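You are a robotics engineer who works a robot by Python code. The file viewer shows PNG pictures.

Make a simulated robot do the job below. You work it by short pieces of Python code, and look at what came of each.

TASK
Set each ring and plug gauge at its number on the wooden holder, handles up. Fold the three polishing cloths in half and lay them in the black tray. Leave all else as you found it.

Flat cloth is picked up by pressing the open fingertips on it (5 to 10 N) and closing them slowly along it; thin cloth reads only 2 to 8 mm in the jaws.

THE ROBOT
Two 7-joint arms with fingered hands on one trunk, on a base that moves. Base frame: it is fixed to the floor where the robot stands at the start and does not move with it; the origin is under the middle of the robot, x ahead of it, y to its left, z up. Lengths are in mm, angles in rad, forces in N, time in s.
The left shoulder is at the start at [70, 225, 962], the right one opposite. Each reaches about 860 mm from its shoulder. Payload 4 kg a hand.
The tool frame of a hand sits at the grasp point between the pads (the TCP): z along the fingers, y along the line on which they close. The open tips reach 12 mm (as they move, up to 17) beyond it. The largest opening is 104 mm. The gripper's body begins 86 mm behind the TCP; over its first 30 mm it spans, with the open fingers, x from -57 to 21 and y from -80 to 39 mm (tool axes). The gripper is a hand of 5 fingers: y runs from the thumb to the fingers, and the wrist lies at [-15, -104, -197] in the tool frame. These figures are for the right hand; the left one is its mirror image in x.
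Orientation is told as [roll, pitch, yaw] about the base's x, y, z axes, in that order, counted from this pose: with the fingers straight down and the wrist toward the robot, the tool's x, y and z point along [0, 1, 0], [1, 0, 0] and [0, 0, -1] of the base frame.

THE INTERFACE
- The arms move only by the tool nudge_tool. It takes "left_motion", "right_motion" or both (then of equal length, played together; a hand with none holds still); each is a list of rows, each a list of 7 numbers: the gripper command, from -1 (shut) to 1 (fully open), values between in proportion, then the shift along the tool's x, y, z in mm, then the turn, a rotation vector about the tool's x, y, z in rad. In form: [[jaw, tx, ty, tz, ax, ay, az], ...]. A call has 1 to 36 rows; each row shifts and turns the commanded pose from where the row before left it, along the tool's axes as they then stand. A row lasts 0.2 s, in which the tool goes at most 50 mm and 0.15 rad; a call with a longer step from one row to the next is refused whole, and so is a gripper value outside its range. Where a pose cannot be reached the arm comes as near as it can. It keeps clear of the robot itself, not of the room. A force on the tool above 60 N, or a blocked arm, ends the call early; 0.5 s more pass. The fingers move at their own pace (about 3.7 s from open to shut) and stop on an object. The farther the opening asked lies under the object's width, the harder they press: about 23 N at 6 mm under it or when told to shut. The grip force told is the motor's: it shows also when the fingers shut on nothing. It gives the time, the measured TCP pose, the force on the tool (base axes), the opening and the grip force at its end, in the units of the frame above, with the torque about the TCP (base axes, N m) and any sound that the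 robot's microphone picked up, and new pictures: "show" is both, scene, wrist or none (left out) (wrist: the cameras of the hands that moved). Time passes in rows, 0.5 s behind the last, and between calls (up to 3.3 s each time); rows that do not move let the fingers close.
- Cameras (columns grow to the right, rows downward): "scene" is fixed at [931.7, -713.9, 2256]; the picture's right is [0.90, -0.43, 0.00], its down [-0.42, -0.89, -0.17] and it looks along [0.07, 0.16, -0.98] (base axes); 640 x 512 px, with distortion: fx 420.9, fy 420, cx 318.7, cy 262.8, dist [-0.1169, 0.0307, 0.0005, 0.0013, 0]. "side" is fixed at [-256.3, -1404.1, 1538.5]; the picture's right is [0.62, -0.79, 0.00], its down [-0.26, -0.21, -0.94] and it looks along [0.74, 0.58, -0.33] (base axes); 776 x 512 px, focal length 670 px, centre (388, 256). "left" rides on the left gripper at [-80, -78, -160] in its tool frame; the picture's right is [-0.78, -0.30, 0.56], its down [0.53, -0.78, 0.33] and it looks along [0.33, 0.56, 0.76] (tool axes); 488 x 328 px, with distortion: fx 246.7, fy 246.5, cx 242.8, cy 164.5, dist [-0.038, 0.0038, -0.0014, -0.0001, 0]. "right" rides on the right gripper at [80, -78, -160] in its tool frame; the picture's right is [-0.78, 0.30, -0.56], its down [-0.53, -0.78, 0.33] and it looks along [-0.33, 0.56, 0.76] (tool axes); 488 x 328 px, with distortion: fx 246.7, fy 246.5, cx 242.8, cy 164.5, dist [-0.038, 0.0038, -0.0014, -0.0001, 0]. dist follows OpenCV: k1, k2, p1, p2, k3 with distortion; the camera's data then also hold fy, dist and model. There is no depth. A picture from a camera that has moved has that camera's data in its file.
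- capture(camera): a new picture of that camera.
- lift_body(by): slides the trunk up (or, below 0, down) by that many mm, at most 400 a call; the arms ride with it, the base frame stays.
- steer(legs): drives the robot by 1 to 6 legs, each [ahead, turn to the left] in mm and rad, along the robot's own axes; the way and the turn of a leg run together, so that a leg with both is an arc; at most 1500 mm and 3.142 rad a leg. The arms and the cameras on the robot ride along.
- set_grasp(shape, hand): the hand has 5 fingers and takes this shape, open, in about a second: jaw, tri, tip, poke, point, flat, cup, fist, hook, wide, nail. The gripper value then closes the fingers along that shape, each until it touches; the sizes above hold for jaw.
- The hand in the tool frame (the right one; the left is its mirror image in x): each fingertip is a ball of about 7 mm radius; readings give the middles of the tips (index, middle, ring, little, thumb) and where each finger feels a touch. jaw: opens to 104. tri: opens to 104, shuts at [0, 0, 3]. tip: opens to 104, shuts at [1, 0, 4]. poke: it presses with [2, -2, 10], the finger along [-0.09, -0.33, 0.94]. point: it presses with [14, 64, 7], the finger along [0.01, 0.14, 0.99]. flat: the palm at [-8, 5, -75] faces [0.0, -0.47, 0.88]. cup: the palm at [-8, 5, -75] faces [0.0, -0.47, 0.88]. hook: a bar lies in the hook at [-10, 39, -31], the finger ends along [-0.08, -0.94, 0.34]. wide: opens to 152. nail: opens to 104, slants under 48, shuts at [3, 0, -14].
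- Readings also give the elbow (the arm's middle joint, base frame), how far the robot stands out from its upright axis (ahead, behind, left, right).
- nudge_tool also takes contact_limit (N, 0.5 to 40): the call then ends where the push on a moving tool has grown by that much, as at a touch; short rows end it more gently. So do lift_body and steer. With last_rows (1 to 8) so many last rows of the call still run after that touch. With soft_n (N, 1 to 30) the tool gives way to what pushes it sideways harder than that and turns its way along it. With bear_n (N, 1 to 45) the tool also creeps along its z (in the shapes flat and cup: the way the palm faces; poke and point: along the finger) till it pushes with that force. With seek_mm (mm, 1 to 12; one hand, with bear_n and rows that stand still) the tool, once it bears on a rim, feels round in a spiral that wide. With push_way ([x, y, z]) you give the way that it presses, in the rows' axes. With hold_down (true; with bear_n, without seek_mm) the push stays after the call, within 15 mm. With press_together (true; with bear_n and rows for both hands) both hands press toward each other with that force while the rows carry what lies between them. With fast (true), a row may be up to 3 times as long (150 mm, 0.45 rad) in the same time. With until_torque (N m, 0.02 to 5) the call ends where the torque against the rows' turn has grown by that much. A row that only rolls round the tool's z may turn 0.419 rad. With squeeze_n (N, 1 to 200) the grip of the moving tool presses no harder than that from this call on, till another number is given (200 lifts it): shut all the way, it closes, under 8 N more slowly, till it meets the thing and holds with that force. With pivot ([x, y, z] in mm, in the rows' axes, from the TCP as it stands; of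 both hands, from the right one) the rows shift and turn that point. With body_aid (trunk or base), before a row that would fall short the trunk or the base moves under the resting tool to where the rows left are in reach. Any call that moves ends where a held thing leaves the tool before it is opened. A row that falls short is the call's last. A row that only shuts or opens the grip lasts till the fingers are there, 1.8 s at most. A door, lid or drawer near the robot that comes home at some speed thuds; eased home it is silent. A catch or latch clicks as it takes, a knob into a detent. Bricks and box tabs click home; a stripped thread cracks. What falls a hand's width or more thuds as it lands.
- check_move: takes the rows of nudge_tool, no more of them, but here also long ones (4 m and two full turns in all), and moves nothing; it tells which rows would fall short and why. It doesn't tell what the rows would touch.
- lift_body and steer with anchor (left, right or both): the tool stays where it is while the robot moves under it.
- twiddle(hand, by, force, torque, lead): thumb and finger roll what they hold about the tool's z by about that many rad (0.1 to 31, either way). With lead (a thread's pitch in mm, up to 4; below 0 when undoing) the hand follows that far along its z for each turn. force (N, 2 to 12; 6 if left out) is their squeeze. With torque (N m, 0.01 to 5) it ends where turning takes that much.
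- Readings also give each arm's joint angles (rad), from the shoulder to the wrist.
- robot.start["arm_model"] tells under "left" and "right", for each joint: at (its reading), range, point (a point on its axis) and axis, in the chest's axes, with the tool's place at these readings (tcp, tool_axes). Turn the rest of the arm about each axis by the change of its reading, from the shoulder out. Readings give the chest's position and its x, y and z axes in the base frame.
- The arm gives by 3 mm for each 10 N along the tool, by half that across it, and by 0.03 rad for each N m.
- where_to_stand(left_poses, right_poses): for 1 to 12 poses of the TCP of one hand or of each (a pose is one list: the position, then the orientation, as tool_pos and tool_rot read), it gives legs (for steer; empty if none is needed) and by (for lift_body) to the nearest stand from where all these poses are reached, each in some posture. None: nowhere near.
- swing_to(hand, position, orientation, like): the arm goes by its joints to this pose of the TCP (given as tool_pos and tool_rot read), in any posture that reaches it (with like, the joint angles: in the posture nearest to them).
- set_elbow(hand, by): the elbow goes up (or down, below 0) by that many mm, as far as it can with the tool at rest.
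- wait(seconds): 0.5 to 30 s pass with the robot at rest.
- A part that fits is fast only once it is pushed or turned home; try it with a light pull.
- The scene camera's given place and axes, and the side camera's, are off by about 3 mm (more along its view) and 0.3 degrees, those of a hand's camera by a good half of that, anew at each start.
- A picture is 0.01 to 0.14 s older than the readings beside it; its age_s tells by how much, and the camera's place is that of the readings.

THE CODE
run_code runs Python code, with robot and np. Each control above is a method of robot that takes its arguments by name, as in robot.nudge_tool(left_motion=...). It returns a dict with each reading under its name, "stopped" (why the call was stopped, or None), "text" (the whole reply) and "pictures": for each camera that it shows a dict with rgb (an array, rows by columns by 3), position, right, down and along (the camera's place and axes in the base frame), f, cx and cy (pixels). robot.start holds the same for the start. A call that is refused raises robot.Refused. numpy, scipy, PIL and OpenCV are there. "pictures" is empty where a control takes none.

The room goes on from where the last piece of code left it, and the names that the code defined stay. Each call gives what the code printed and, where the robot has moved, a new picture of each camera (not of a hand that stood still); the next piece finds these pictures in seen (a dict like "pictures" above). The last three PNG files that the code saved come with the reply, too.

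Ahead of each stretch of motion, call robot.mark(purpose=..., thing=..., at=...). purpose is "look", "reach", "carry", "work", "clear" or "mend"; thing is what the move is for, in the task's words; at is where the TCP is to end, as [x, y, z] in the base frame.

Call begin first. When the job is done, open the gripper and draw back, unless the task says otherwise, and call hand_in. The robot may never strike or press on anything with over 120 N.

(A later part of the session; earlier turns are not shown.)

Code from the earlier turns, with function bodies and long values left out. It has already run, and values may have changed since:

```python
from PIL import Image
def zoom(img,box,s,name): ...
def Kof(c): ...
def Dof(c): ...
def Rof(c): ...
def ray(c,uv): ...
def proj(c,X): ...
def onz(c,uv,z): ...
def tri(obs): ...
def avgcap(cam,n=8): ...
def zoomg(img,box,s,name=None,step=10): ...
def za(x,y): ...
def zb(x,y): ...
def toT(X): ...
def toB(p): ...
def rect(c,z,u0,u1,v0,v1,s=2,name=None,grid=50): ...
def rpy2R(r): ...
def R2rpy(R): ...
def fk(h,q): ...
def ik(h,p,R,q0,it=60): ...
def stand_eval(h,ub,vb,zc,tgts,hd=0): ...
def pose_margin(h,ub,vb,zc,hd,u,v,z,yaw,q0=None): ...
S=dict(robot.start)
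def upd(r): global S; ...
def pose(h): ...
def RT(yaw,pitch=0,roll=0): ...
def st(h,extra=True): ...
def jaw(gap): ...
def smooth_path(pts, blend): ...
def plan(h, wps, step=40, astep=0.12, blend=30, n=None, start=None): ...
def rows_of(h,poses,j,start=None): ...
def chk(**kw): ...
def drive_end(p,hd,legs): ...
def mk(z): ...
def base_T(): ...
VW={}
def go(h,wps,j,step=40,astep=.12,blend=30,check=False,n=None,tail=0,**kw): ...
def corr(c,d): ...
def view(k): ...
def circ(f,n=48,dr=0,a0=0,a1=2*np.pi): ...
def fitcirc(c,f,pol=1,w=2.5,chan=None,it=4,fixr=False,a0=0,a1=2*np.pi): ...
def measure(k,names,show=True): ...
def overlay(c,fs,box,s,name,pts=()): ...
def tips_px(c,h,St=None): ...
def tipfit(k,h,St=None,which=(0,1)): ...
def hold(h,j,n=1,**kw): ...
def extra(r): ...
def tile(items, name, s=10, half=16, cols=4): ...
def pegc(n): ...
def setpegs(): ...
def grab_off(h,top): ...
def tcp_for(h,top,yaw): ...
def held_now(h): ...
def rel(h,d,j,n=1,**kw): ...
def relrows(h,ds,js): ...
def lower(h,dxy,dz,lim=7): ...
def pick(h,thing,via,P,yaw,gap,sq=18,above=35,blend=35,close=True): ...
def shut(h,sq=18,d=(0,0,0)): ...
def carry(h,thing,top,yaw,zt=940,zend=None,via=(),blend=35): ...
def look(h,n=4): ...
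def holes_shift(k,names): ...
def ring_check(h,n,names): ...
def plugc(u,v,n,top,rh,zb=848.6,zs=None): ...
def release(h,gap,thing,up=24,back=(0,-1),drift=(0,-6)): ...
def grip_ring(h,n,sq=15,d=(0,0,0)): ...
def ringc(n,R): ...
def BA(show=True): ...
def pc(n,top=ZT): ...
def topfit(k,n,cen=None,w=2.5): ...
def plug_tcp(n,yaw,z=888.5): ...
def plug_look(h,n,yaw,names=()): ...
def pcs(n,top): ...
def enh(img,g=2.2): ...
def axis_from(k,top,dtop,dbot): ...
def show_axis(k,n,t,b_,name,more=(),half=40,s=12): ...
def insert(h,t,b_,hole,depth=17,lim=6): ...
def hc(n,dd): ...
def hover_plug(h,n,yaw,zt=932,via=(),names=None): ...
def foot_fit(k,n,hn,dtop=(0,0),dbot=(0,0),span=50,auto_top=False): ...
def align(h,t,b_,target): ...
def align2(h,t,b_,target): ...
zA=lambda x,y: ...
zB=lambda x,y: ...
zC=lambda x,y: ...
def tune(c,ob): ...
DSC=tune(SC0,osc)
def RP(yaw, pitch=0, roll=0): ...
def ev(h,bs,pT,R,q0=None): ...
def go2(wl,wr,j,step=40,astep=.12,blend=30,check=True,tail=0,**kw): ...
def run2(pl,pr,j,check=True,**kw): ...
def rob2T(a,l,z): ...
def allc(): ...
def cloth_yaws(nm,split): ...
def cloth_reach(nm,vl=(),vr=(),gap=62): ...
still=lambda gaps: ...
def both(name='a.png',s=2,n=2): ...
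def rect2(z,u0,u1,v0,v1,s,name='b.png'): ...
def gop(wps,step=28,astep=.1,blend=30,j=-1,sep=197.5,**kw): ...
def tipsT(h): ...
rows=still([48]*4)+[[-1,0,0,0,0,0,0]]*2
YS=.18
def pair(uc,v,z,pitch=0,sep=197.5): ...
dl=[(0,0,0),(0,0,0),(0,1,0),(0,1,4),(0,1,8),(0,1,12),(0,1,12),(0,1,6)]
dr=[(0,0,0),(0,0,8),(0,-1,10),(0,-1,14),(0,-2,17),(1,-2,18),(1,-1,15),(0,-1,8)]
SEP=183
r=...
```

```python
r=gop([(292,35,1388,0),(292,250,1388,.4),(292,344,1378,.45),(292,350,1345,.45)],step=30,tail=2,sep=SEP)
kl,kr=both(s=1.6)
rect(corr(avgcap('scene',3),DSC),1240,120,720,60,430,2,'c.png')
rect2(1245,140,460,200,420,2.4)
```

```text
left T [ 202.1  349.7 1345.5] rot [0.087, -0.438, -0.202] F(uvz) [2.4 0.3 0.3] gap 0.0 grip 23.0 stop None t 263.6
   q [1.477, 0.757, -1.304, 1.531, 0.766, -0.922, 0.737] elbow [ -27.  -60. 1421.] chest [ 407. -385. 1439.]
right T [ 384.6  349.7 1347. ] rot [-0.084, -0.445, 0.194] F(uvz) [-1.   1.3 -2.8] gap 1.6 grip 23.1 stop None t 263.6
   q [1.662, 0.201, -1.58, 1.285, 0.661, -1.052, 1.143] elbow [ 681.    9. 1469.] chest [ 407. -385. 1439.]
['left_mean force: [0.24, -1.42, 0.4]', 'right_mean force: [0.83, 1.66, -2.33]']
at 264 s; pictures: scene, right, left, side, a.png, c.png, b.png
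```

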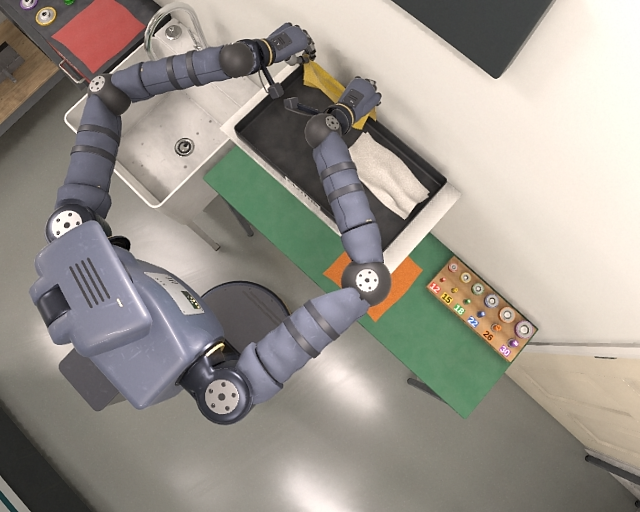

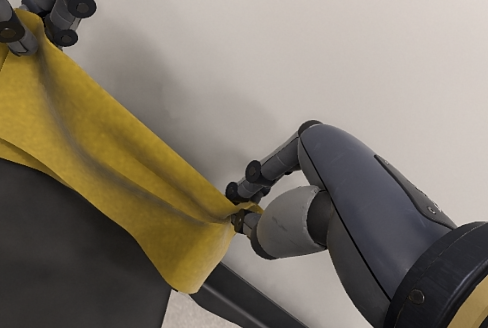

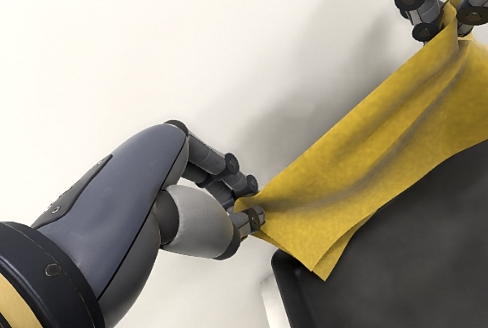

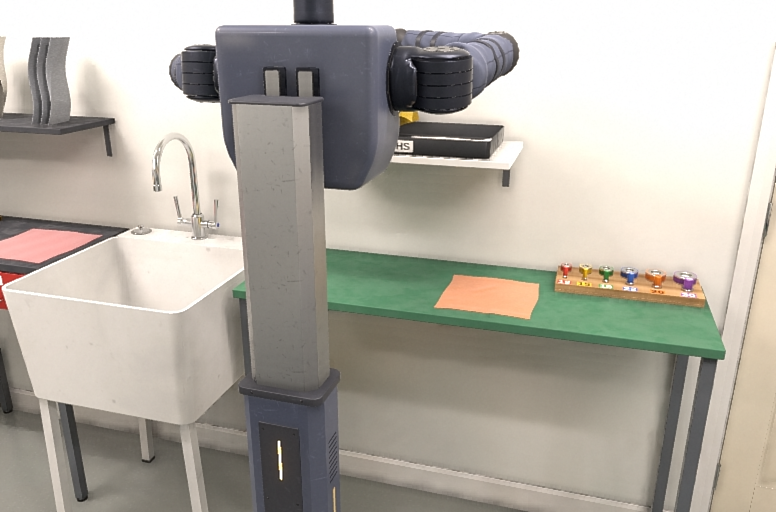

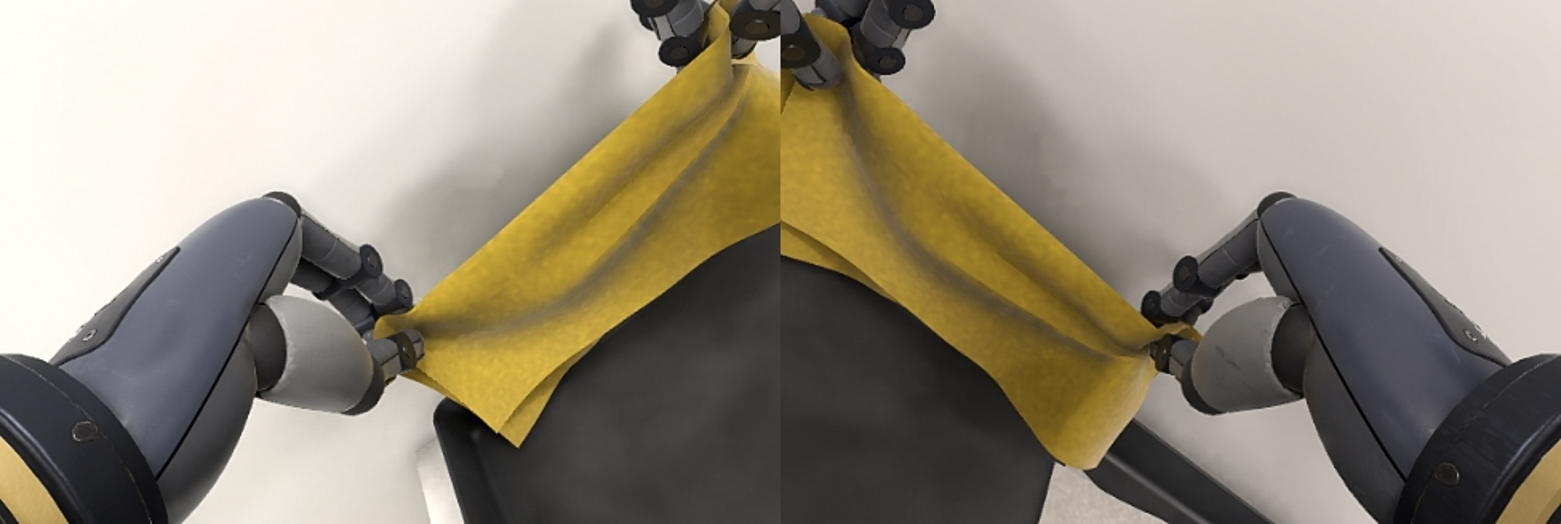

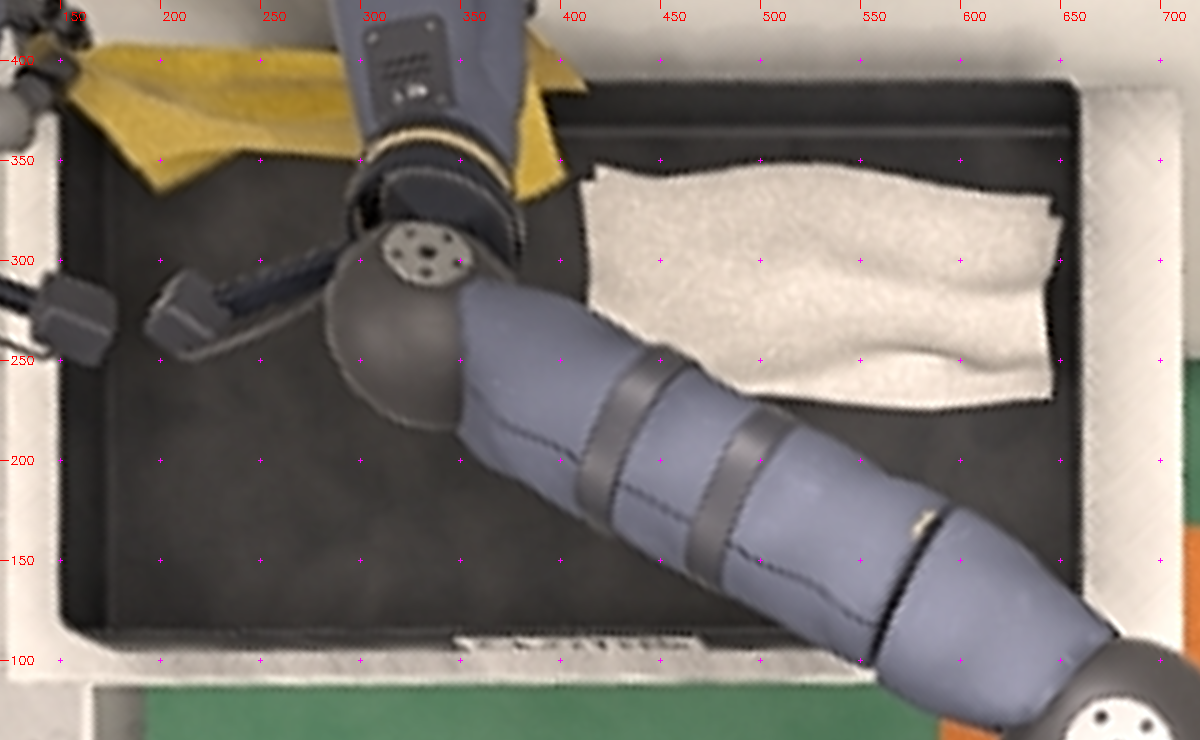

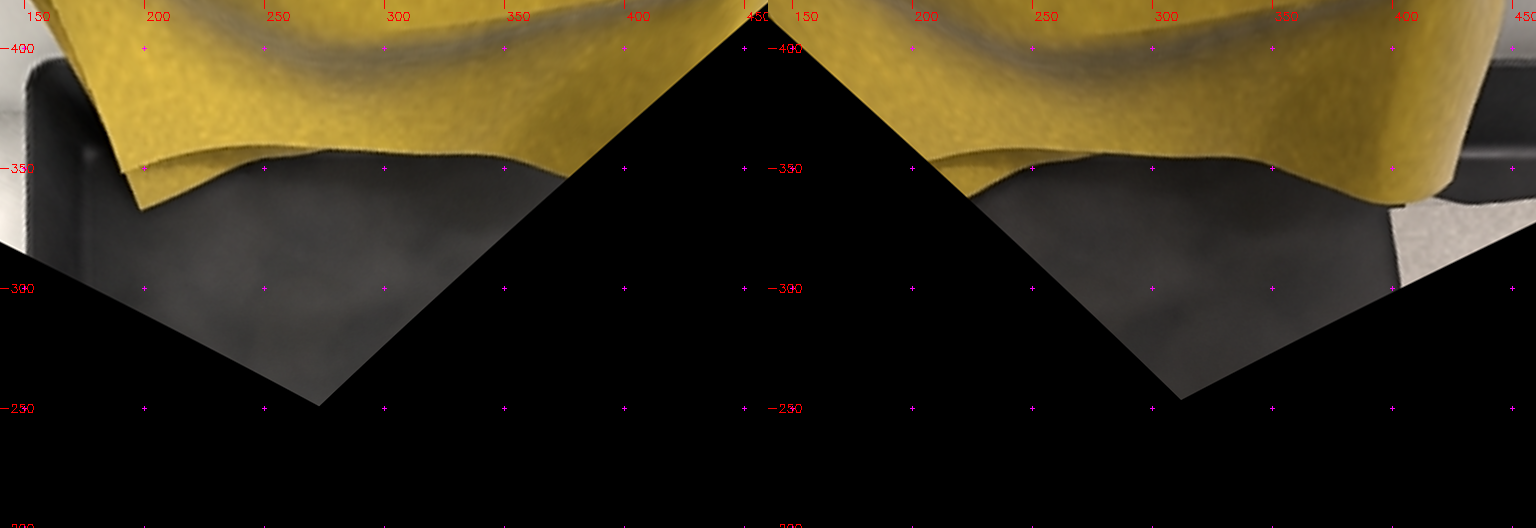

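```python
r=gop([(292,349,1329,.45),(292,336,1311,.45),(292,300,1275,.45),(292,260,1246,.45)],step=14,blend=15,tail=1,sep=SEP)
kl,kr=both(s=1.6)
rect(corr(avgcap('scene',3),DSC),1222,120,720,60,430,2,'c.png')
rect2(1224,140,460,200,400,2.4)
```

```text
left T [ 200.1  260.  1246.5] rot [0.089, -0.447, -0.202] F(uvz) [1.6 0.1 2.3] gap 0.0 grip 23.3 stop None t 267.8
   q [1.234, 0.951, -1.332, 1.915, 0.435, -0.937, 1.051] elbow [ -73. -115. 1375.] chest [ 407. -385. 1439.]
right T [ 383.4  259.7 1246.2] rot [-0.089, -0.442, 0.204] F(uvz) [-1.9  2.7 -0.6] gap 1.6 grip 23.0 stop None t 267.8
   q [1.506, 0.304, -1.669, 1.672, 0.398, -1.23, 1.428] elbow [ 715.    3. 1416.] chest [ 407. -385. 1439.]
[]
at 268 s; pictures: scene, right, left, side, a.png, c.png, b.png
```

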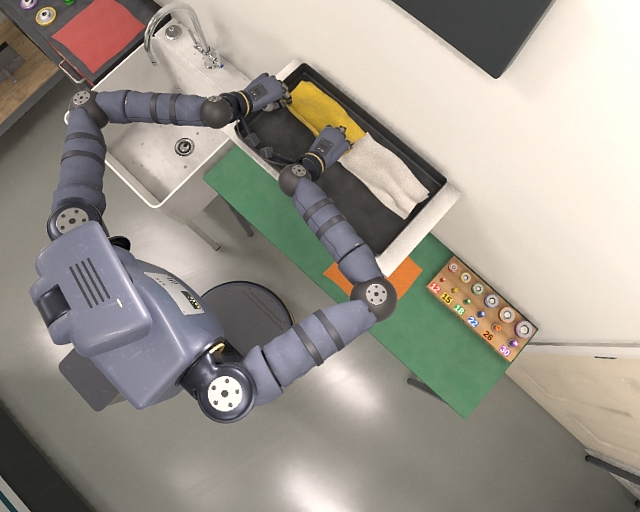

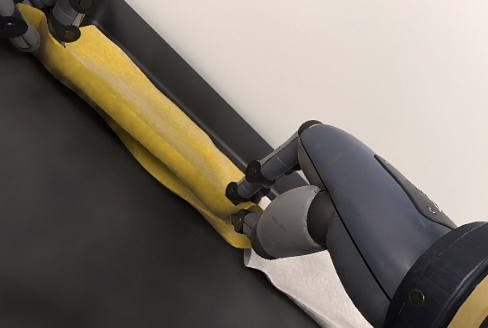

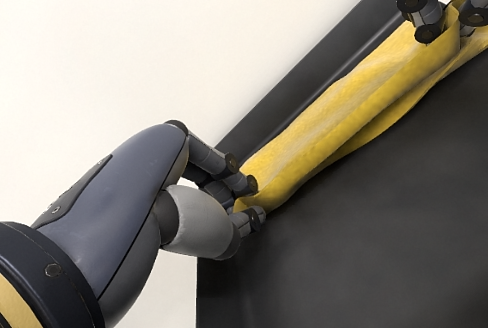

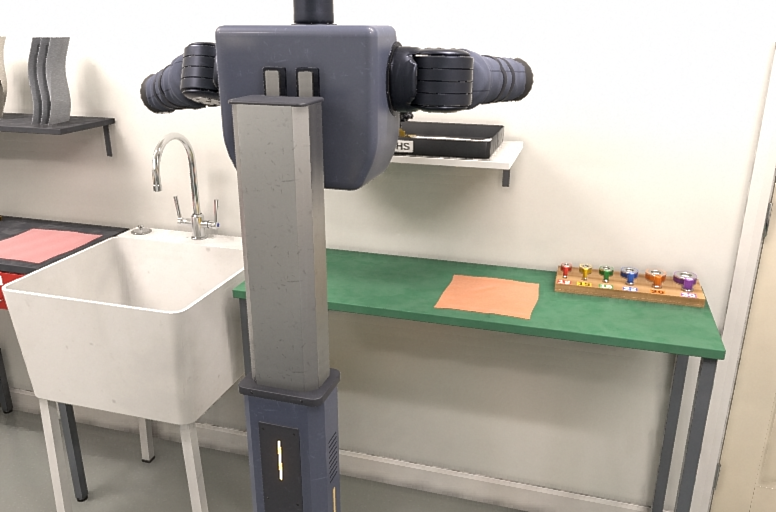

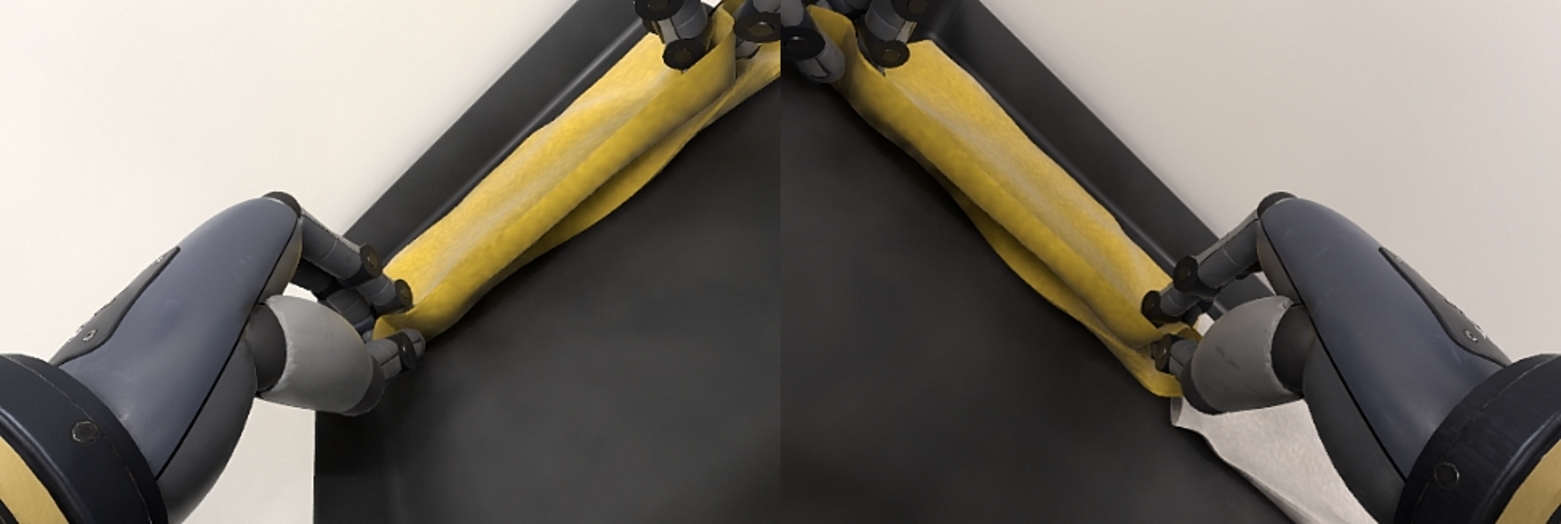

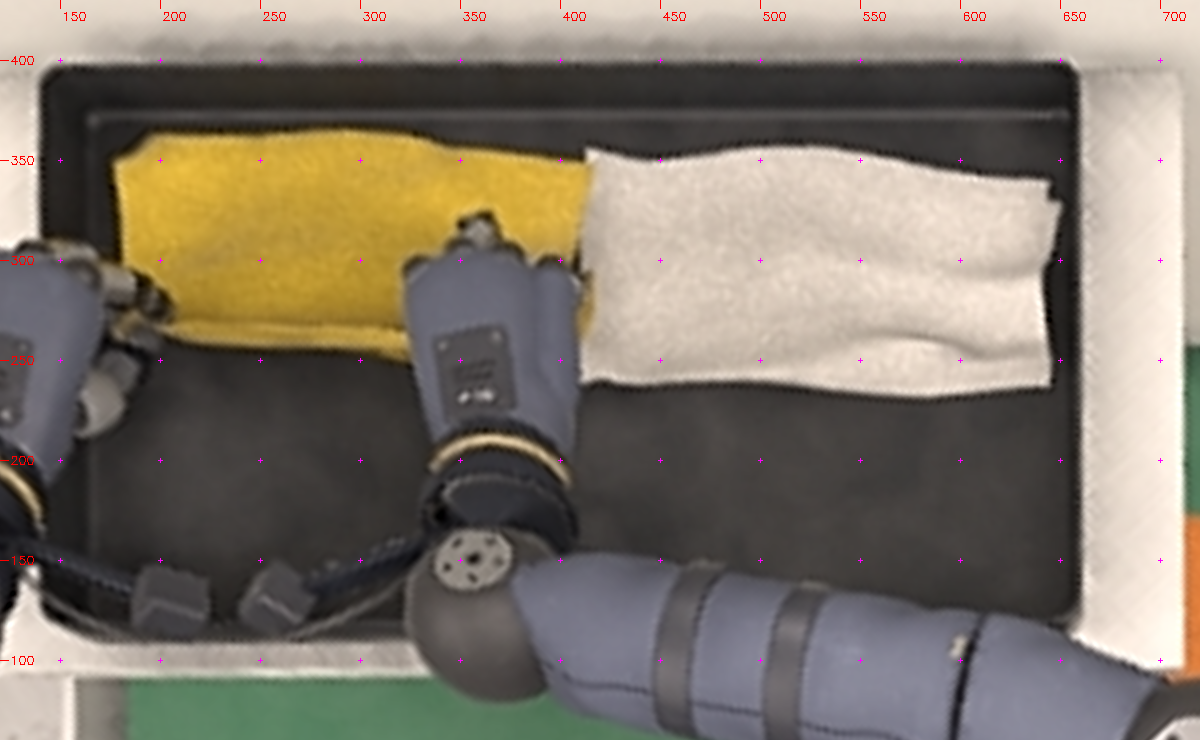

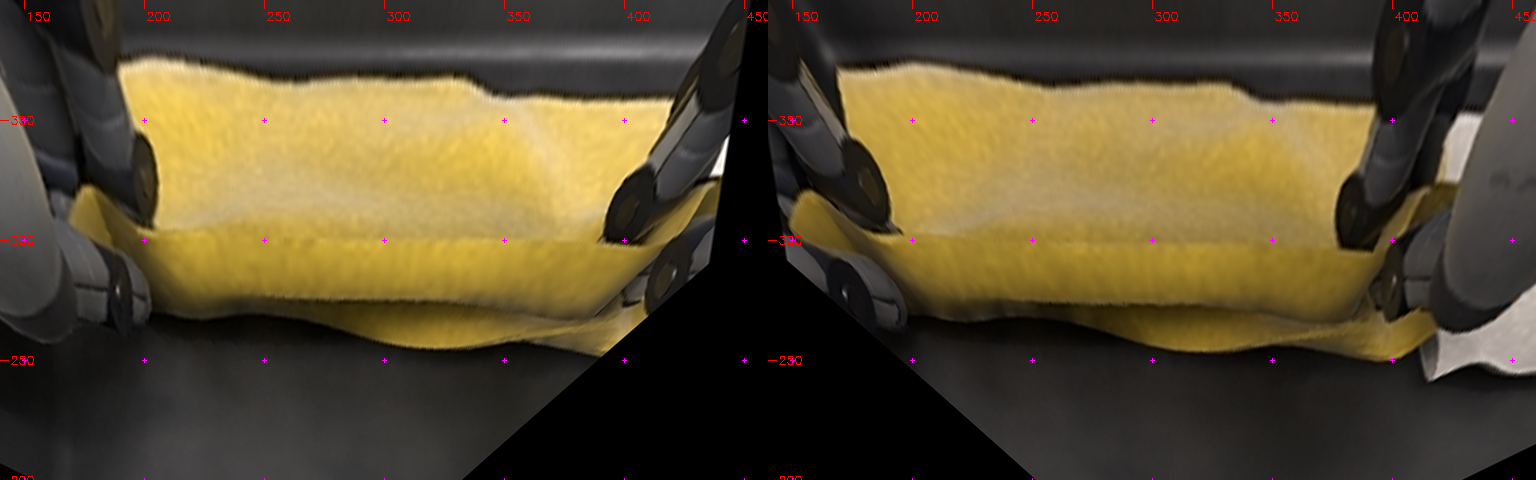

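```python
r=gop([(292,241,1246,.54)],step=6,tail=1,sep=SEP)
kl,kr=both(s=1.6)
rect(corr(avgcap('scene',3),DSC),1222,120,720,60,430,2,'c.png')
rect2(1224,140,460,200,400,2.4)
```

```text
left T [ 200.4  241.5 1246. ] rot [0.103, -0.525, -0.209] F(uvz) [1.7 0.7 0.3] gap 0.0 grip 23.5 stop None t 269.3
   q [1.164, 0.998, -1.314, 2.016, 0.272, -0.944, 1.15] elbow [ -83. -130. 1366.] chest [ 407. -385. 1438.]
right T [ 383.4  241.  1245.6] rot [-0.108, -0.534, 0.211] F(uvz) [-1.4  1.9  0.7] gap 1.6 grip 23.2 stop None t 269.3
   q [1.496, 0.319, -1.716, 1.777, 0.257, -1.306, 1.527] elbow [ 720.    1. 1411.] chest [ 407. -385. 1438.]
[]
at 269 s; pictures: scene, right, left, side, a.png, c.png, b.png
```

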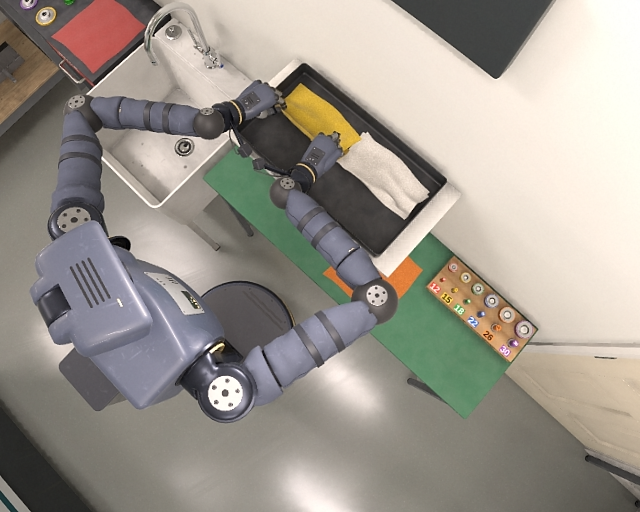

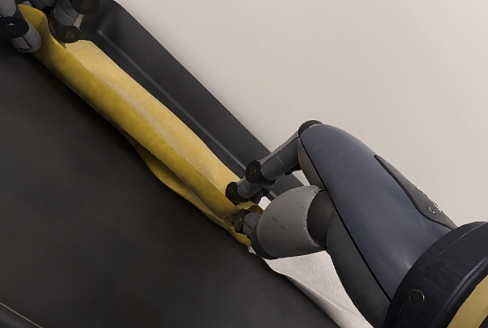

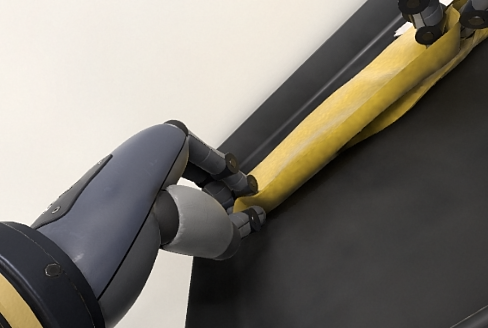

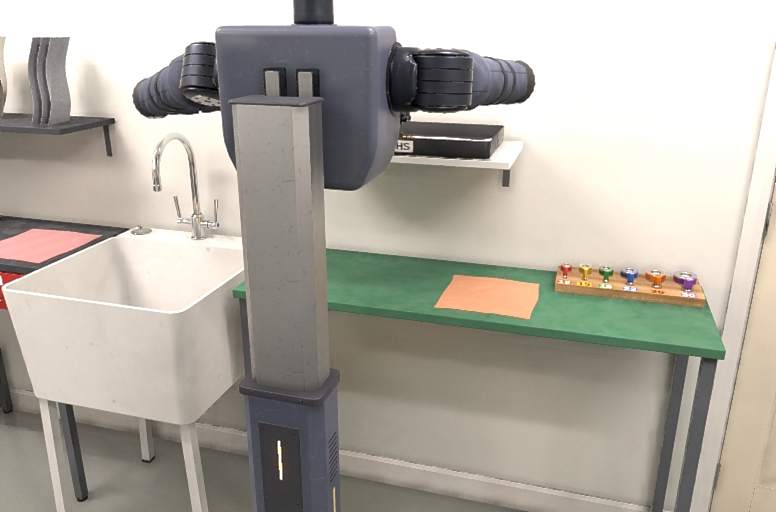

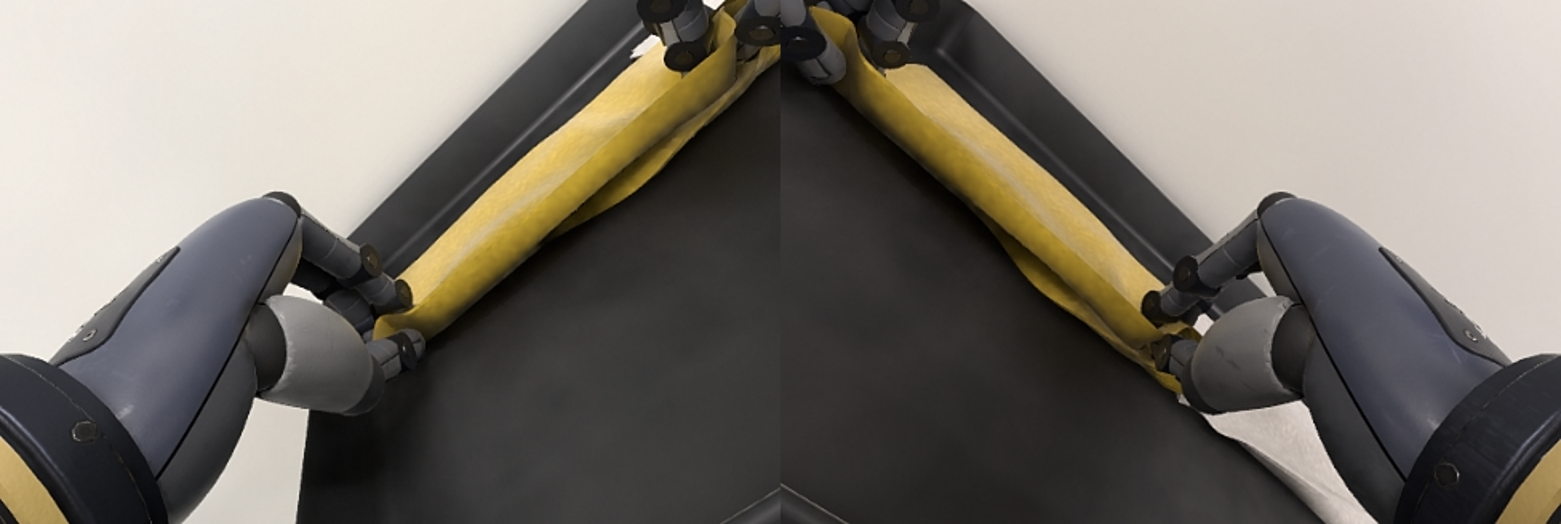

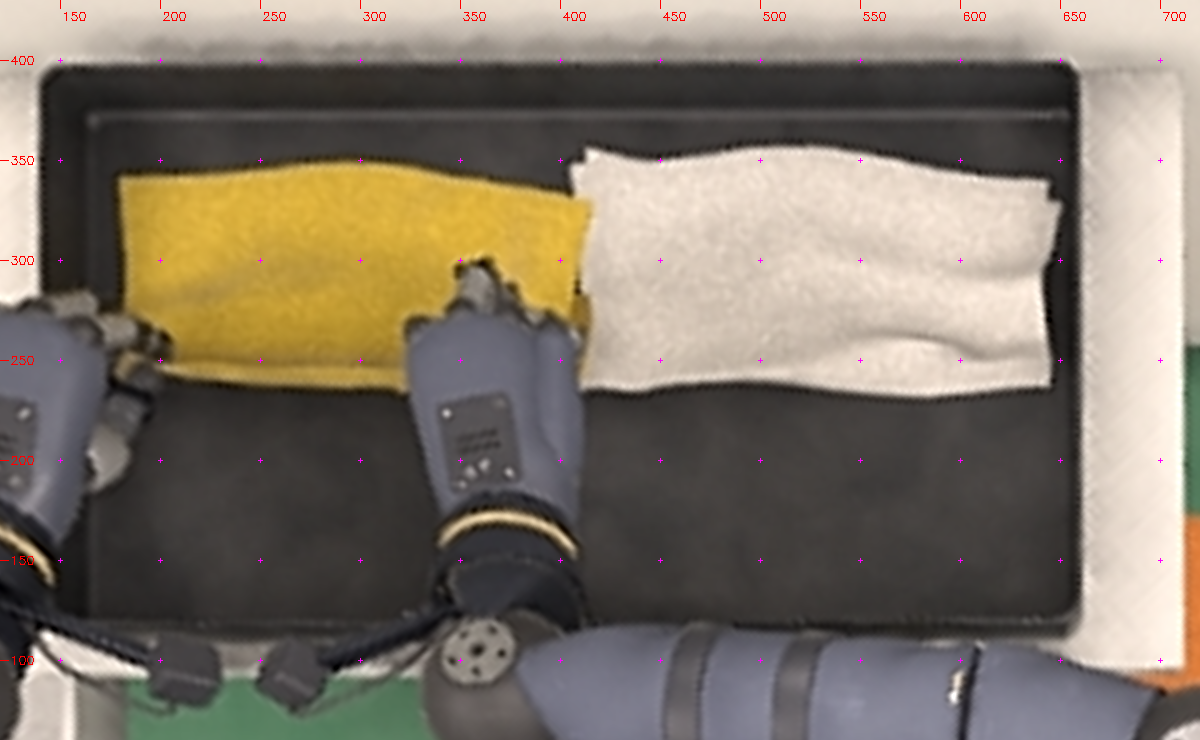

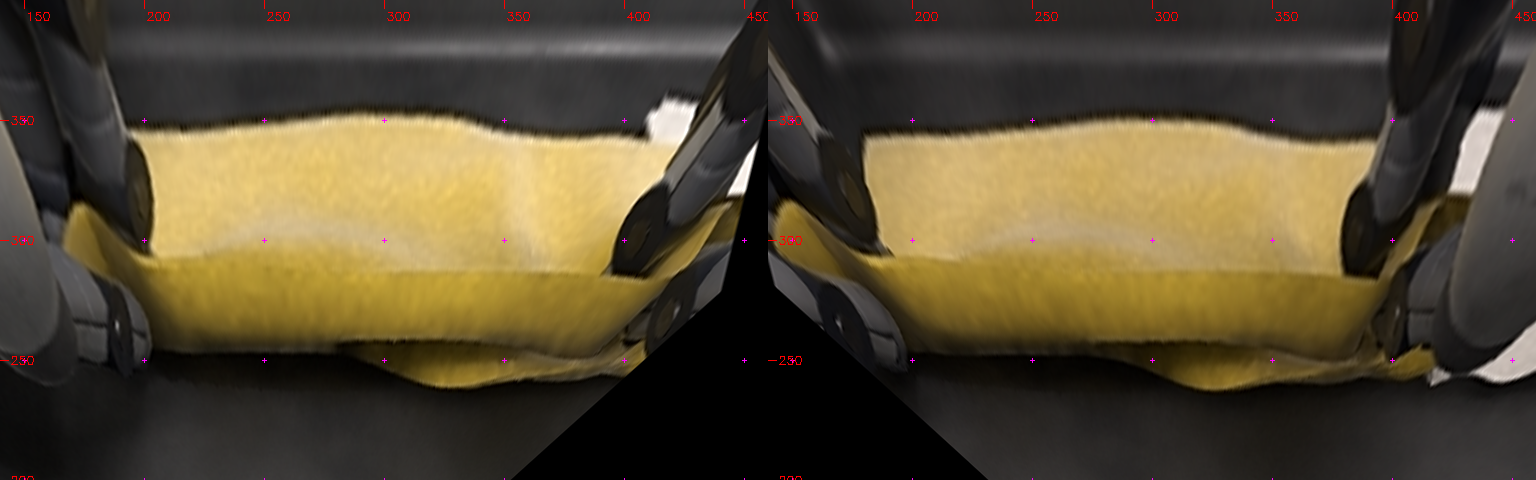

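```python
robot.mark(purpose='clear',thing='yellow polishing cloth',at=toB([292-SEP/2,165,1315]).tolist())
r=upd(robot.nudge_tool(left_motion=still([28]),right_motion=still([28]))); st('left'); st('right'); extra(r)
r=gop([(292,214,1249,.52),(292,195,1285,.42),(292,165,1315,.3)],step=14,blend=12,j=jaw(28),sep=SEP)
kl,kr=both(s=1.6)
rect(corr(avgcap('scene',3),DSC),1222,120,720,60,430,2,'c.png')
rect2(1224,140,460,170,400,2.4)
```

```text
left T [ 200.5  241.4 1246.5] rot [0.103, -0.525, -0.209] F(uvz) [1.5 0.2 1.6] gap 28.3 grip 0.1 stop None t 270.6
   q [1.164, 0.998, -1.314, 2.016, 0.274, -0.944, 1.148] elbow [ -83. -130. 1366.] chest [ 407. -385. 1438.]
right T [ 383.7  241.3 1246.1] rot [-0.108, -0.534, 0.211] F(uvz) [-1.   1.4  1.4] gap 29.6 grip 0.1 stop None t 270.6
   q [1.496, 0.319, -1.716, 1.777, 0.257, -1.306, 1.527] elbow [ 720.    1. 1411.] chest [ 407. -385. 1438.]
['left_mean force: [1.18, -1.27, 0.68]', 'left_touch: [-, -, -, -, [-3.1, -24.0, 11.5]]', 'right_mean force: [1.06, 1.65, 0.96]']
left T [ 200.5  164.1 1314.5] rot [0.061, -0.305, -0.186] F(uvz) [ 1.6  0.2 -0.9] gap 28.5 grip 0.0 stop None t 272.8
   q [1.389, 1.08, -1.241, 2.208, 0.792, -1.237, 0.991] elbow [ -98. -140. 1414.] chest [ 407. -386. 1438.]
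right T [ 383.2  164.9 1315.5] rot [-0.056, -0.295, 0.184] F(uvz) [ 0.  -1.  -3.1] gap 29.5 grip 0.2 stop None t 272.8
   q [1.634, 0.339, -1.522, 1.941, 0.714, -1.515, 1.41] elbow [ 726.   -0. 1459.] chest [ 407. -386. 1438.]
[]
at 273 s; pictures: scene, right, left, side, a.png, c.png, b.png
```

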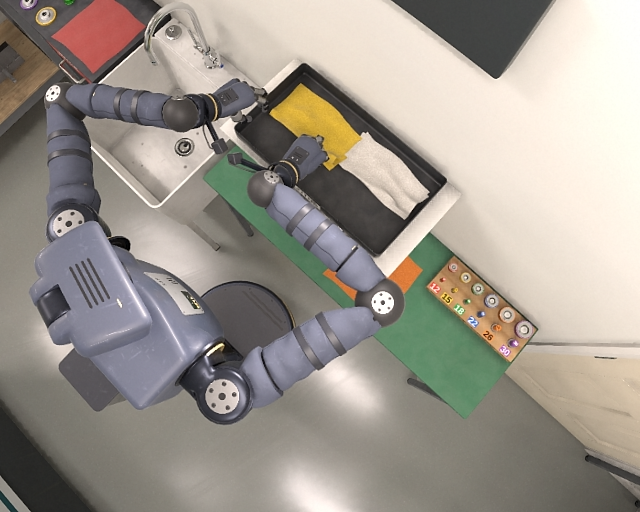

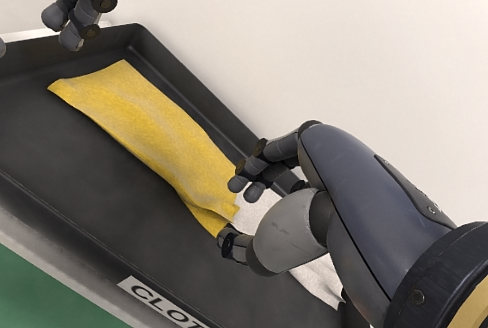

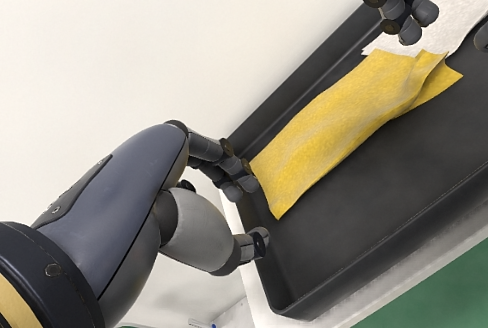

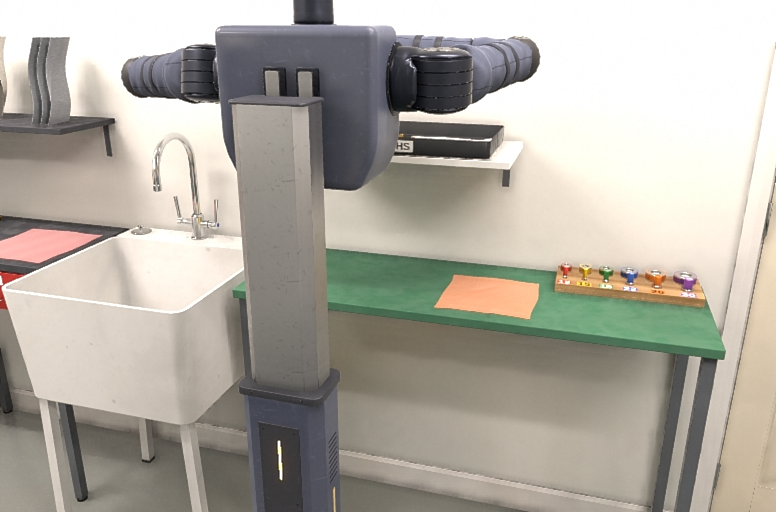

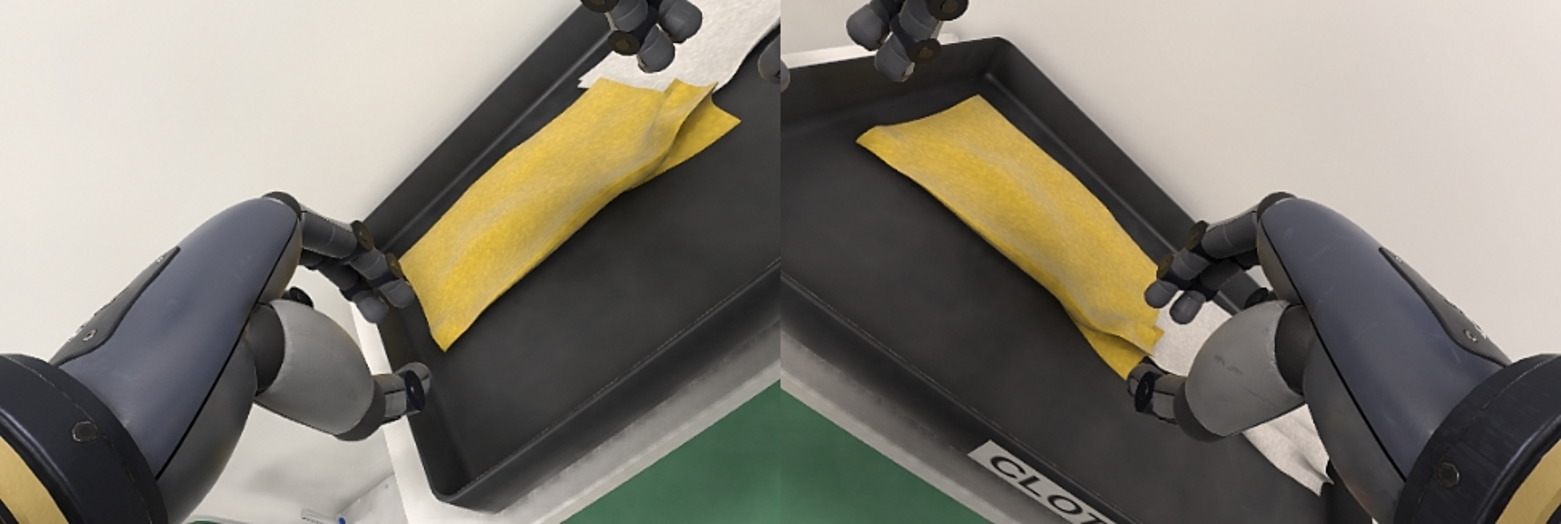

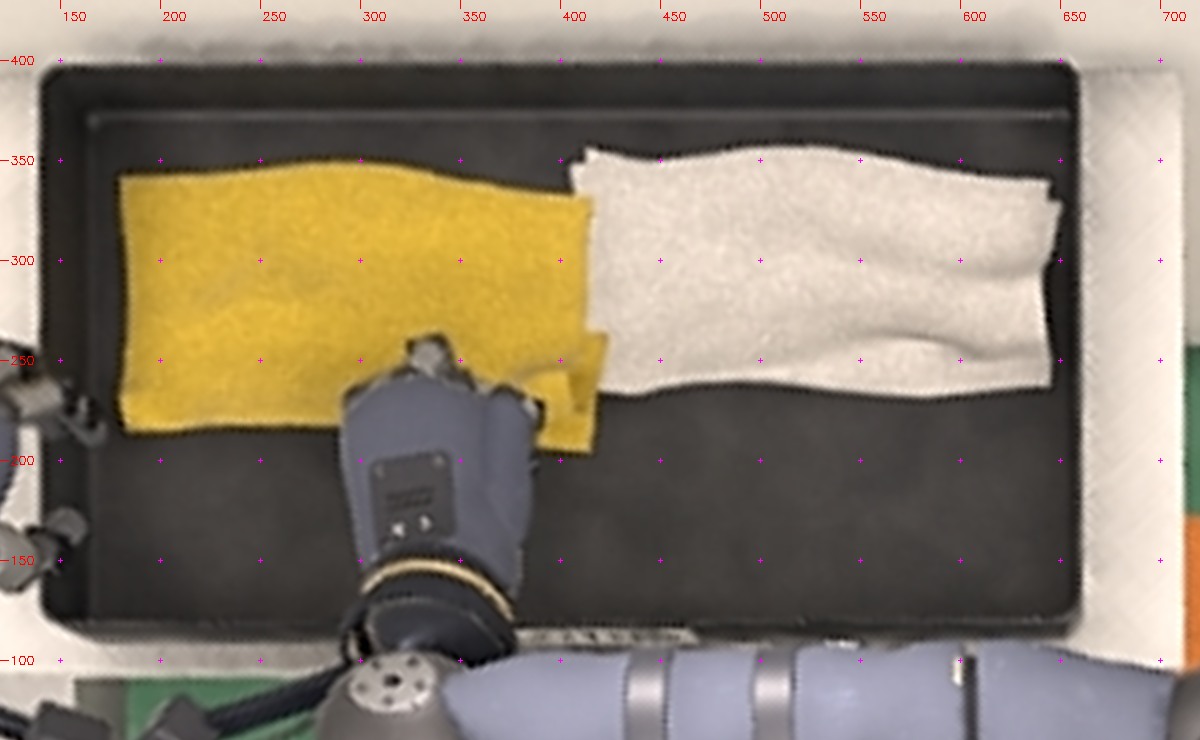

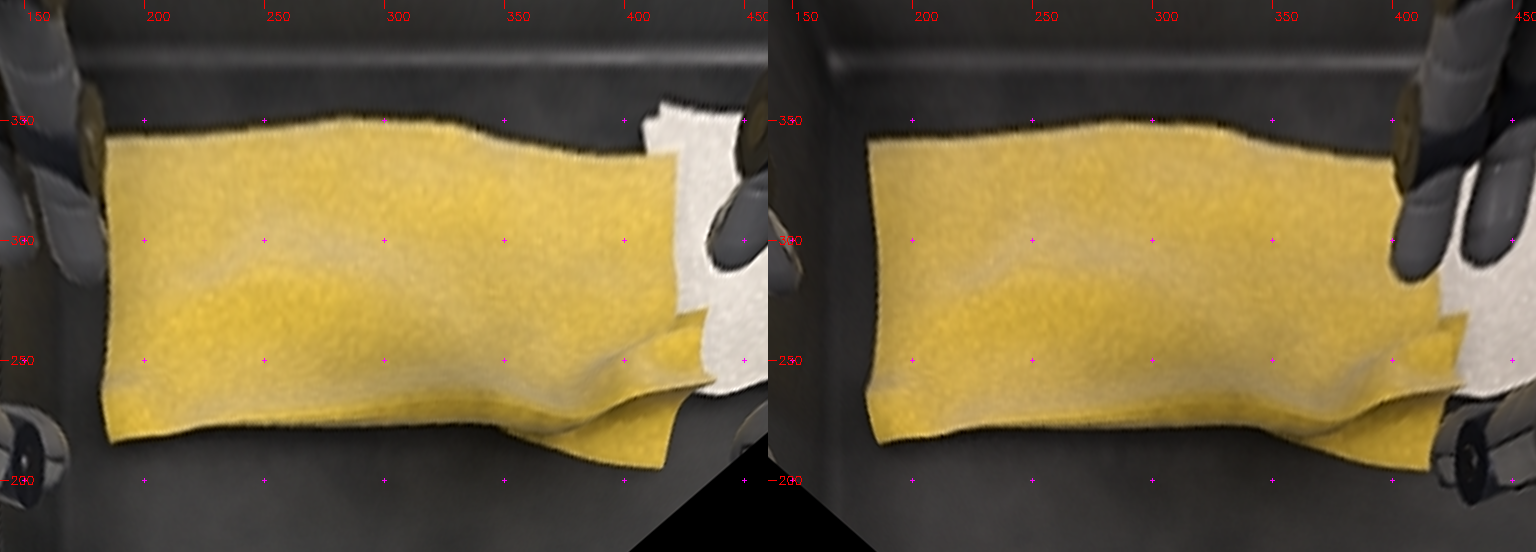

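```python
kl=look('left',5); kr=look('right',5)
a=Image.fromarray(VW[kl]['rgb']).crop((360,35,480,135)).resize((960,800),Image.BICUBIC)
b=Image.fromarray(VW[kr]['rgb']).crop((170,160,260,260)).resize((720,800),Image.BICUBIC)
Image.fromarray(np.concatenate([np.array(a),np.array(b)],1)).save('a.png')
sc=corr(avgcap('scene',6),DSC)
rect(sc,1224,340,480,190,370,5,'c.png')
print(toT(view(kl)['position']),toT(view(kr)['position']),toT(sc['position']))
```

```text
[ 266.32   29.1  1438.53] [ 316.67   31.87 1440.87] [ 684.63 -126.81 2253.93]
at 273 s; pictures: a.png, c.png
```

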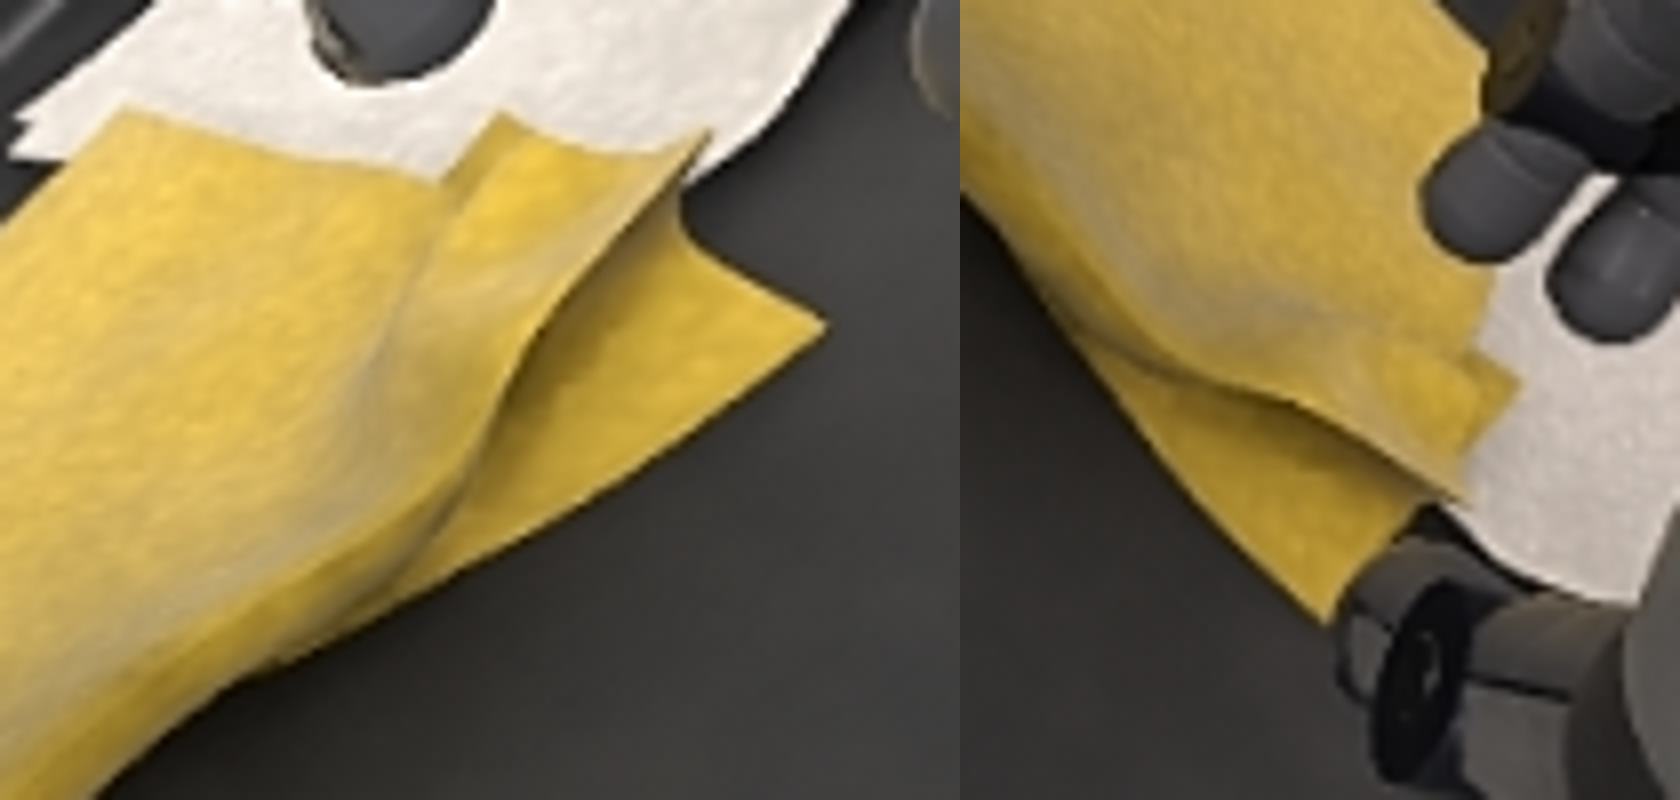

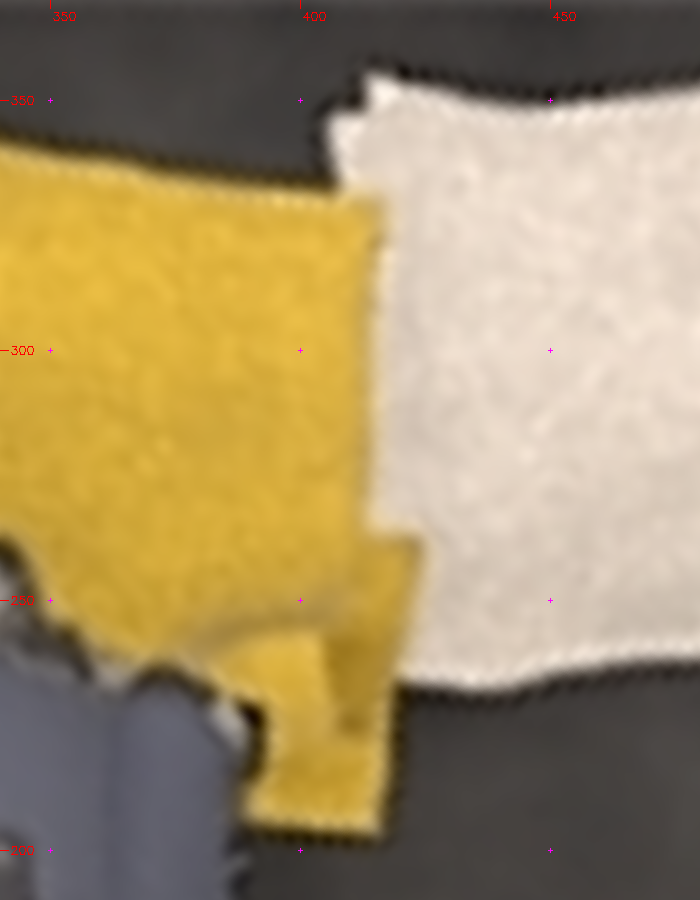

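```python
L=lambda x,y:(360+x/8-.5,35+y/8-.5); Rr=lambda x,y:(170+(x-960)/8-.5,160+y/8-.5)
pts={'B':((500,110),(1520,382)),'C':((708,130),(1468,500)),'E':((828,323),(1325,627)),'v':((440,182),(1478,350))}
for k,(a,b) in pts.items():
    X,res=tri([(view(kl),L(*a)),(view(kr),Rr(*b))]); T=toT(X)
    # where it would show in the scene picture laid on z=1224
    c=toT(sc['position']); s=(1224-c[2])/(T[2]-c[2]); print(k,T.round(1),res,(c+(T-c)*s).round(1))
```

```text
B [ 424.5  255.9 1237.1] [array([0.5, 0.4]), array([ 0.3, -0.4])] [ 421.2  260.8 1224. ]
C [ 414.4  212.  1253.7] [array([0.2, 0.1]), array([ 0.1, -0.1])] [ 406.4  222.1 1224. ]
E [ 414.3  202.1 1226.7] [array([0.6, 0.4]), array([ 0.3, -0.5])] [ 413.6  203.  1224. ]
v [ 420.8  266.7 1225.7] [array([0.1, 0.1]), array([ 0.1, -0.1])] [ 420.4  267.3 1224. ]
at 273 s; pictures: none, as the robot has not moved
```

```python
a=Image.fromarray(VW[kl]['rgb']).crop((235,140,335,240)).resize((800,800),Image.BICUBIC)
b=Image.fromarray(VW[kr]['rgb']).crop((35,45,135,145)).resize((800,800),Image.BICUBIC)
Image.fromarray(np.concatenate([np.array(a),np.array(b)],1)).save('a.png')
rect(sc,1224,160,320,190,370,5,'c.png')
rect2(1224,160,450,180,370,2.7)
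```

```text
at 273 s; pictures: a.png, c.png, b.png
```

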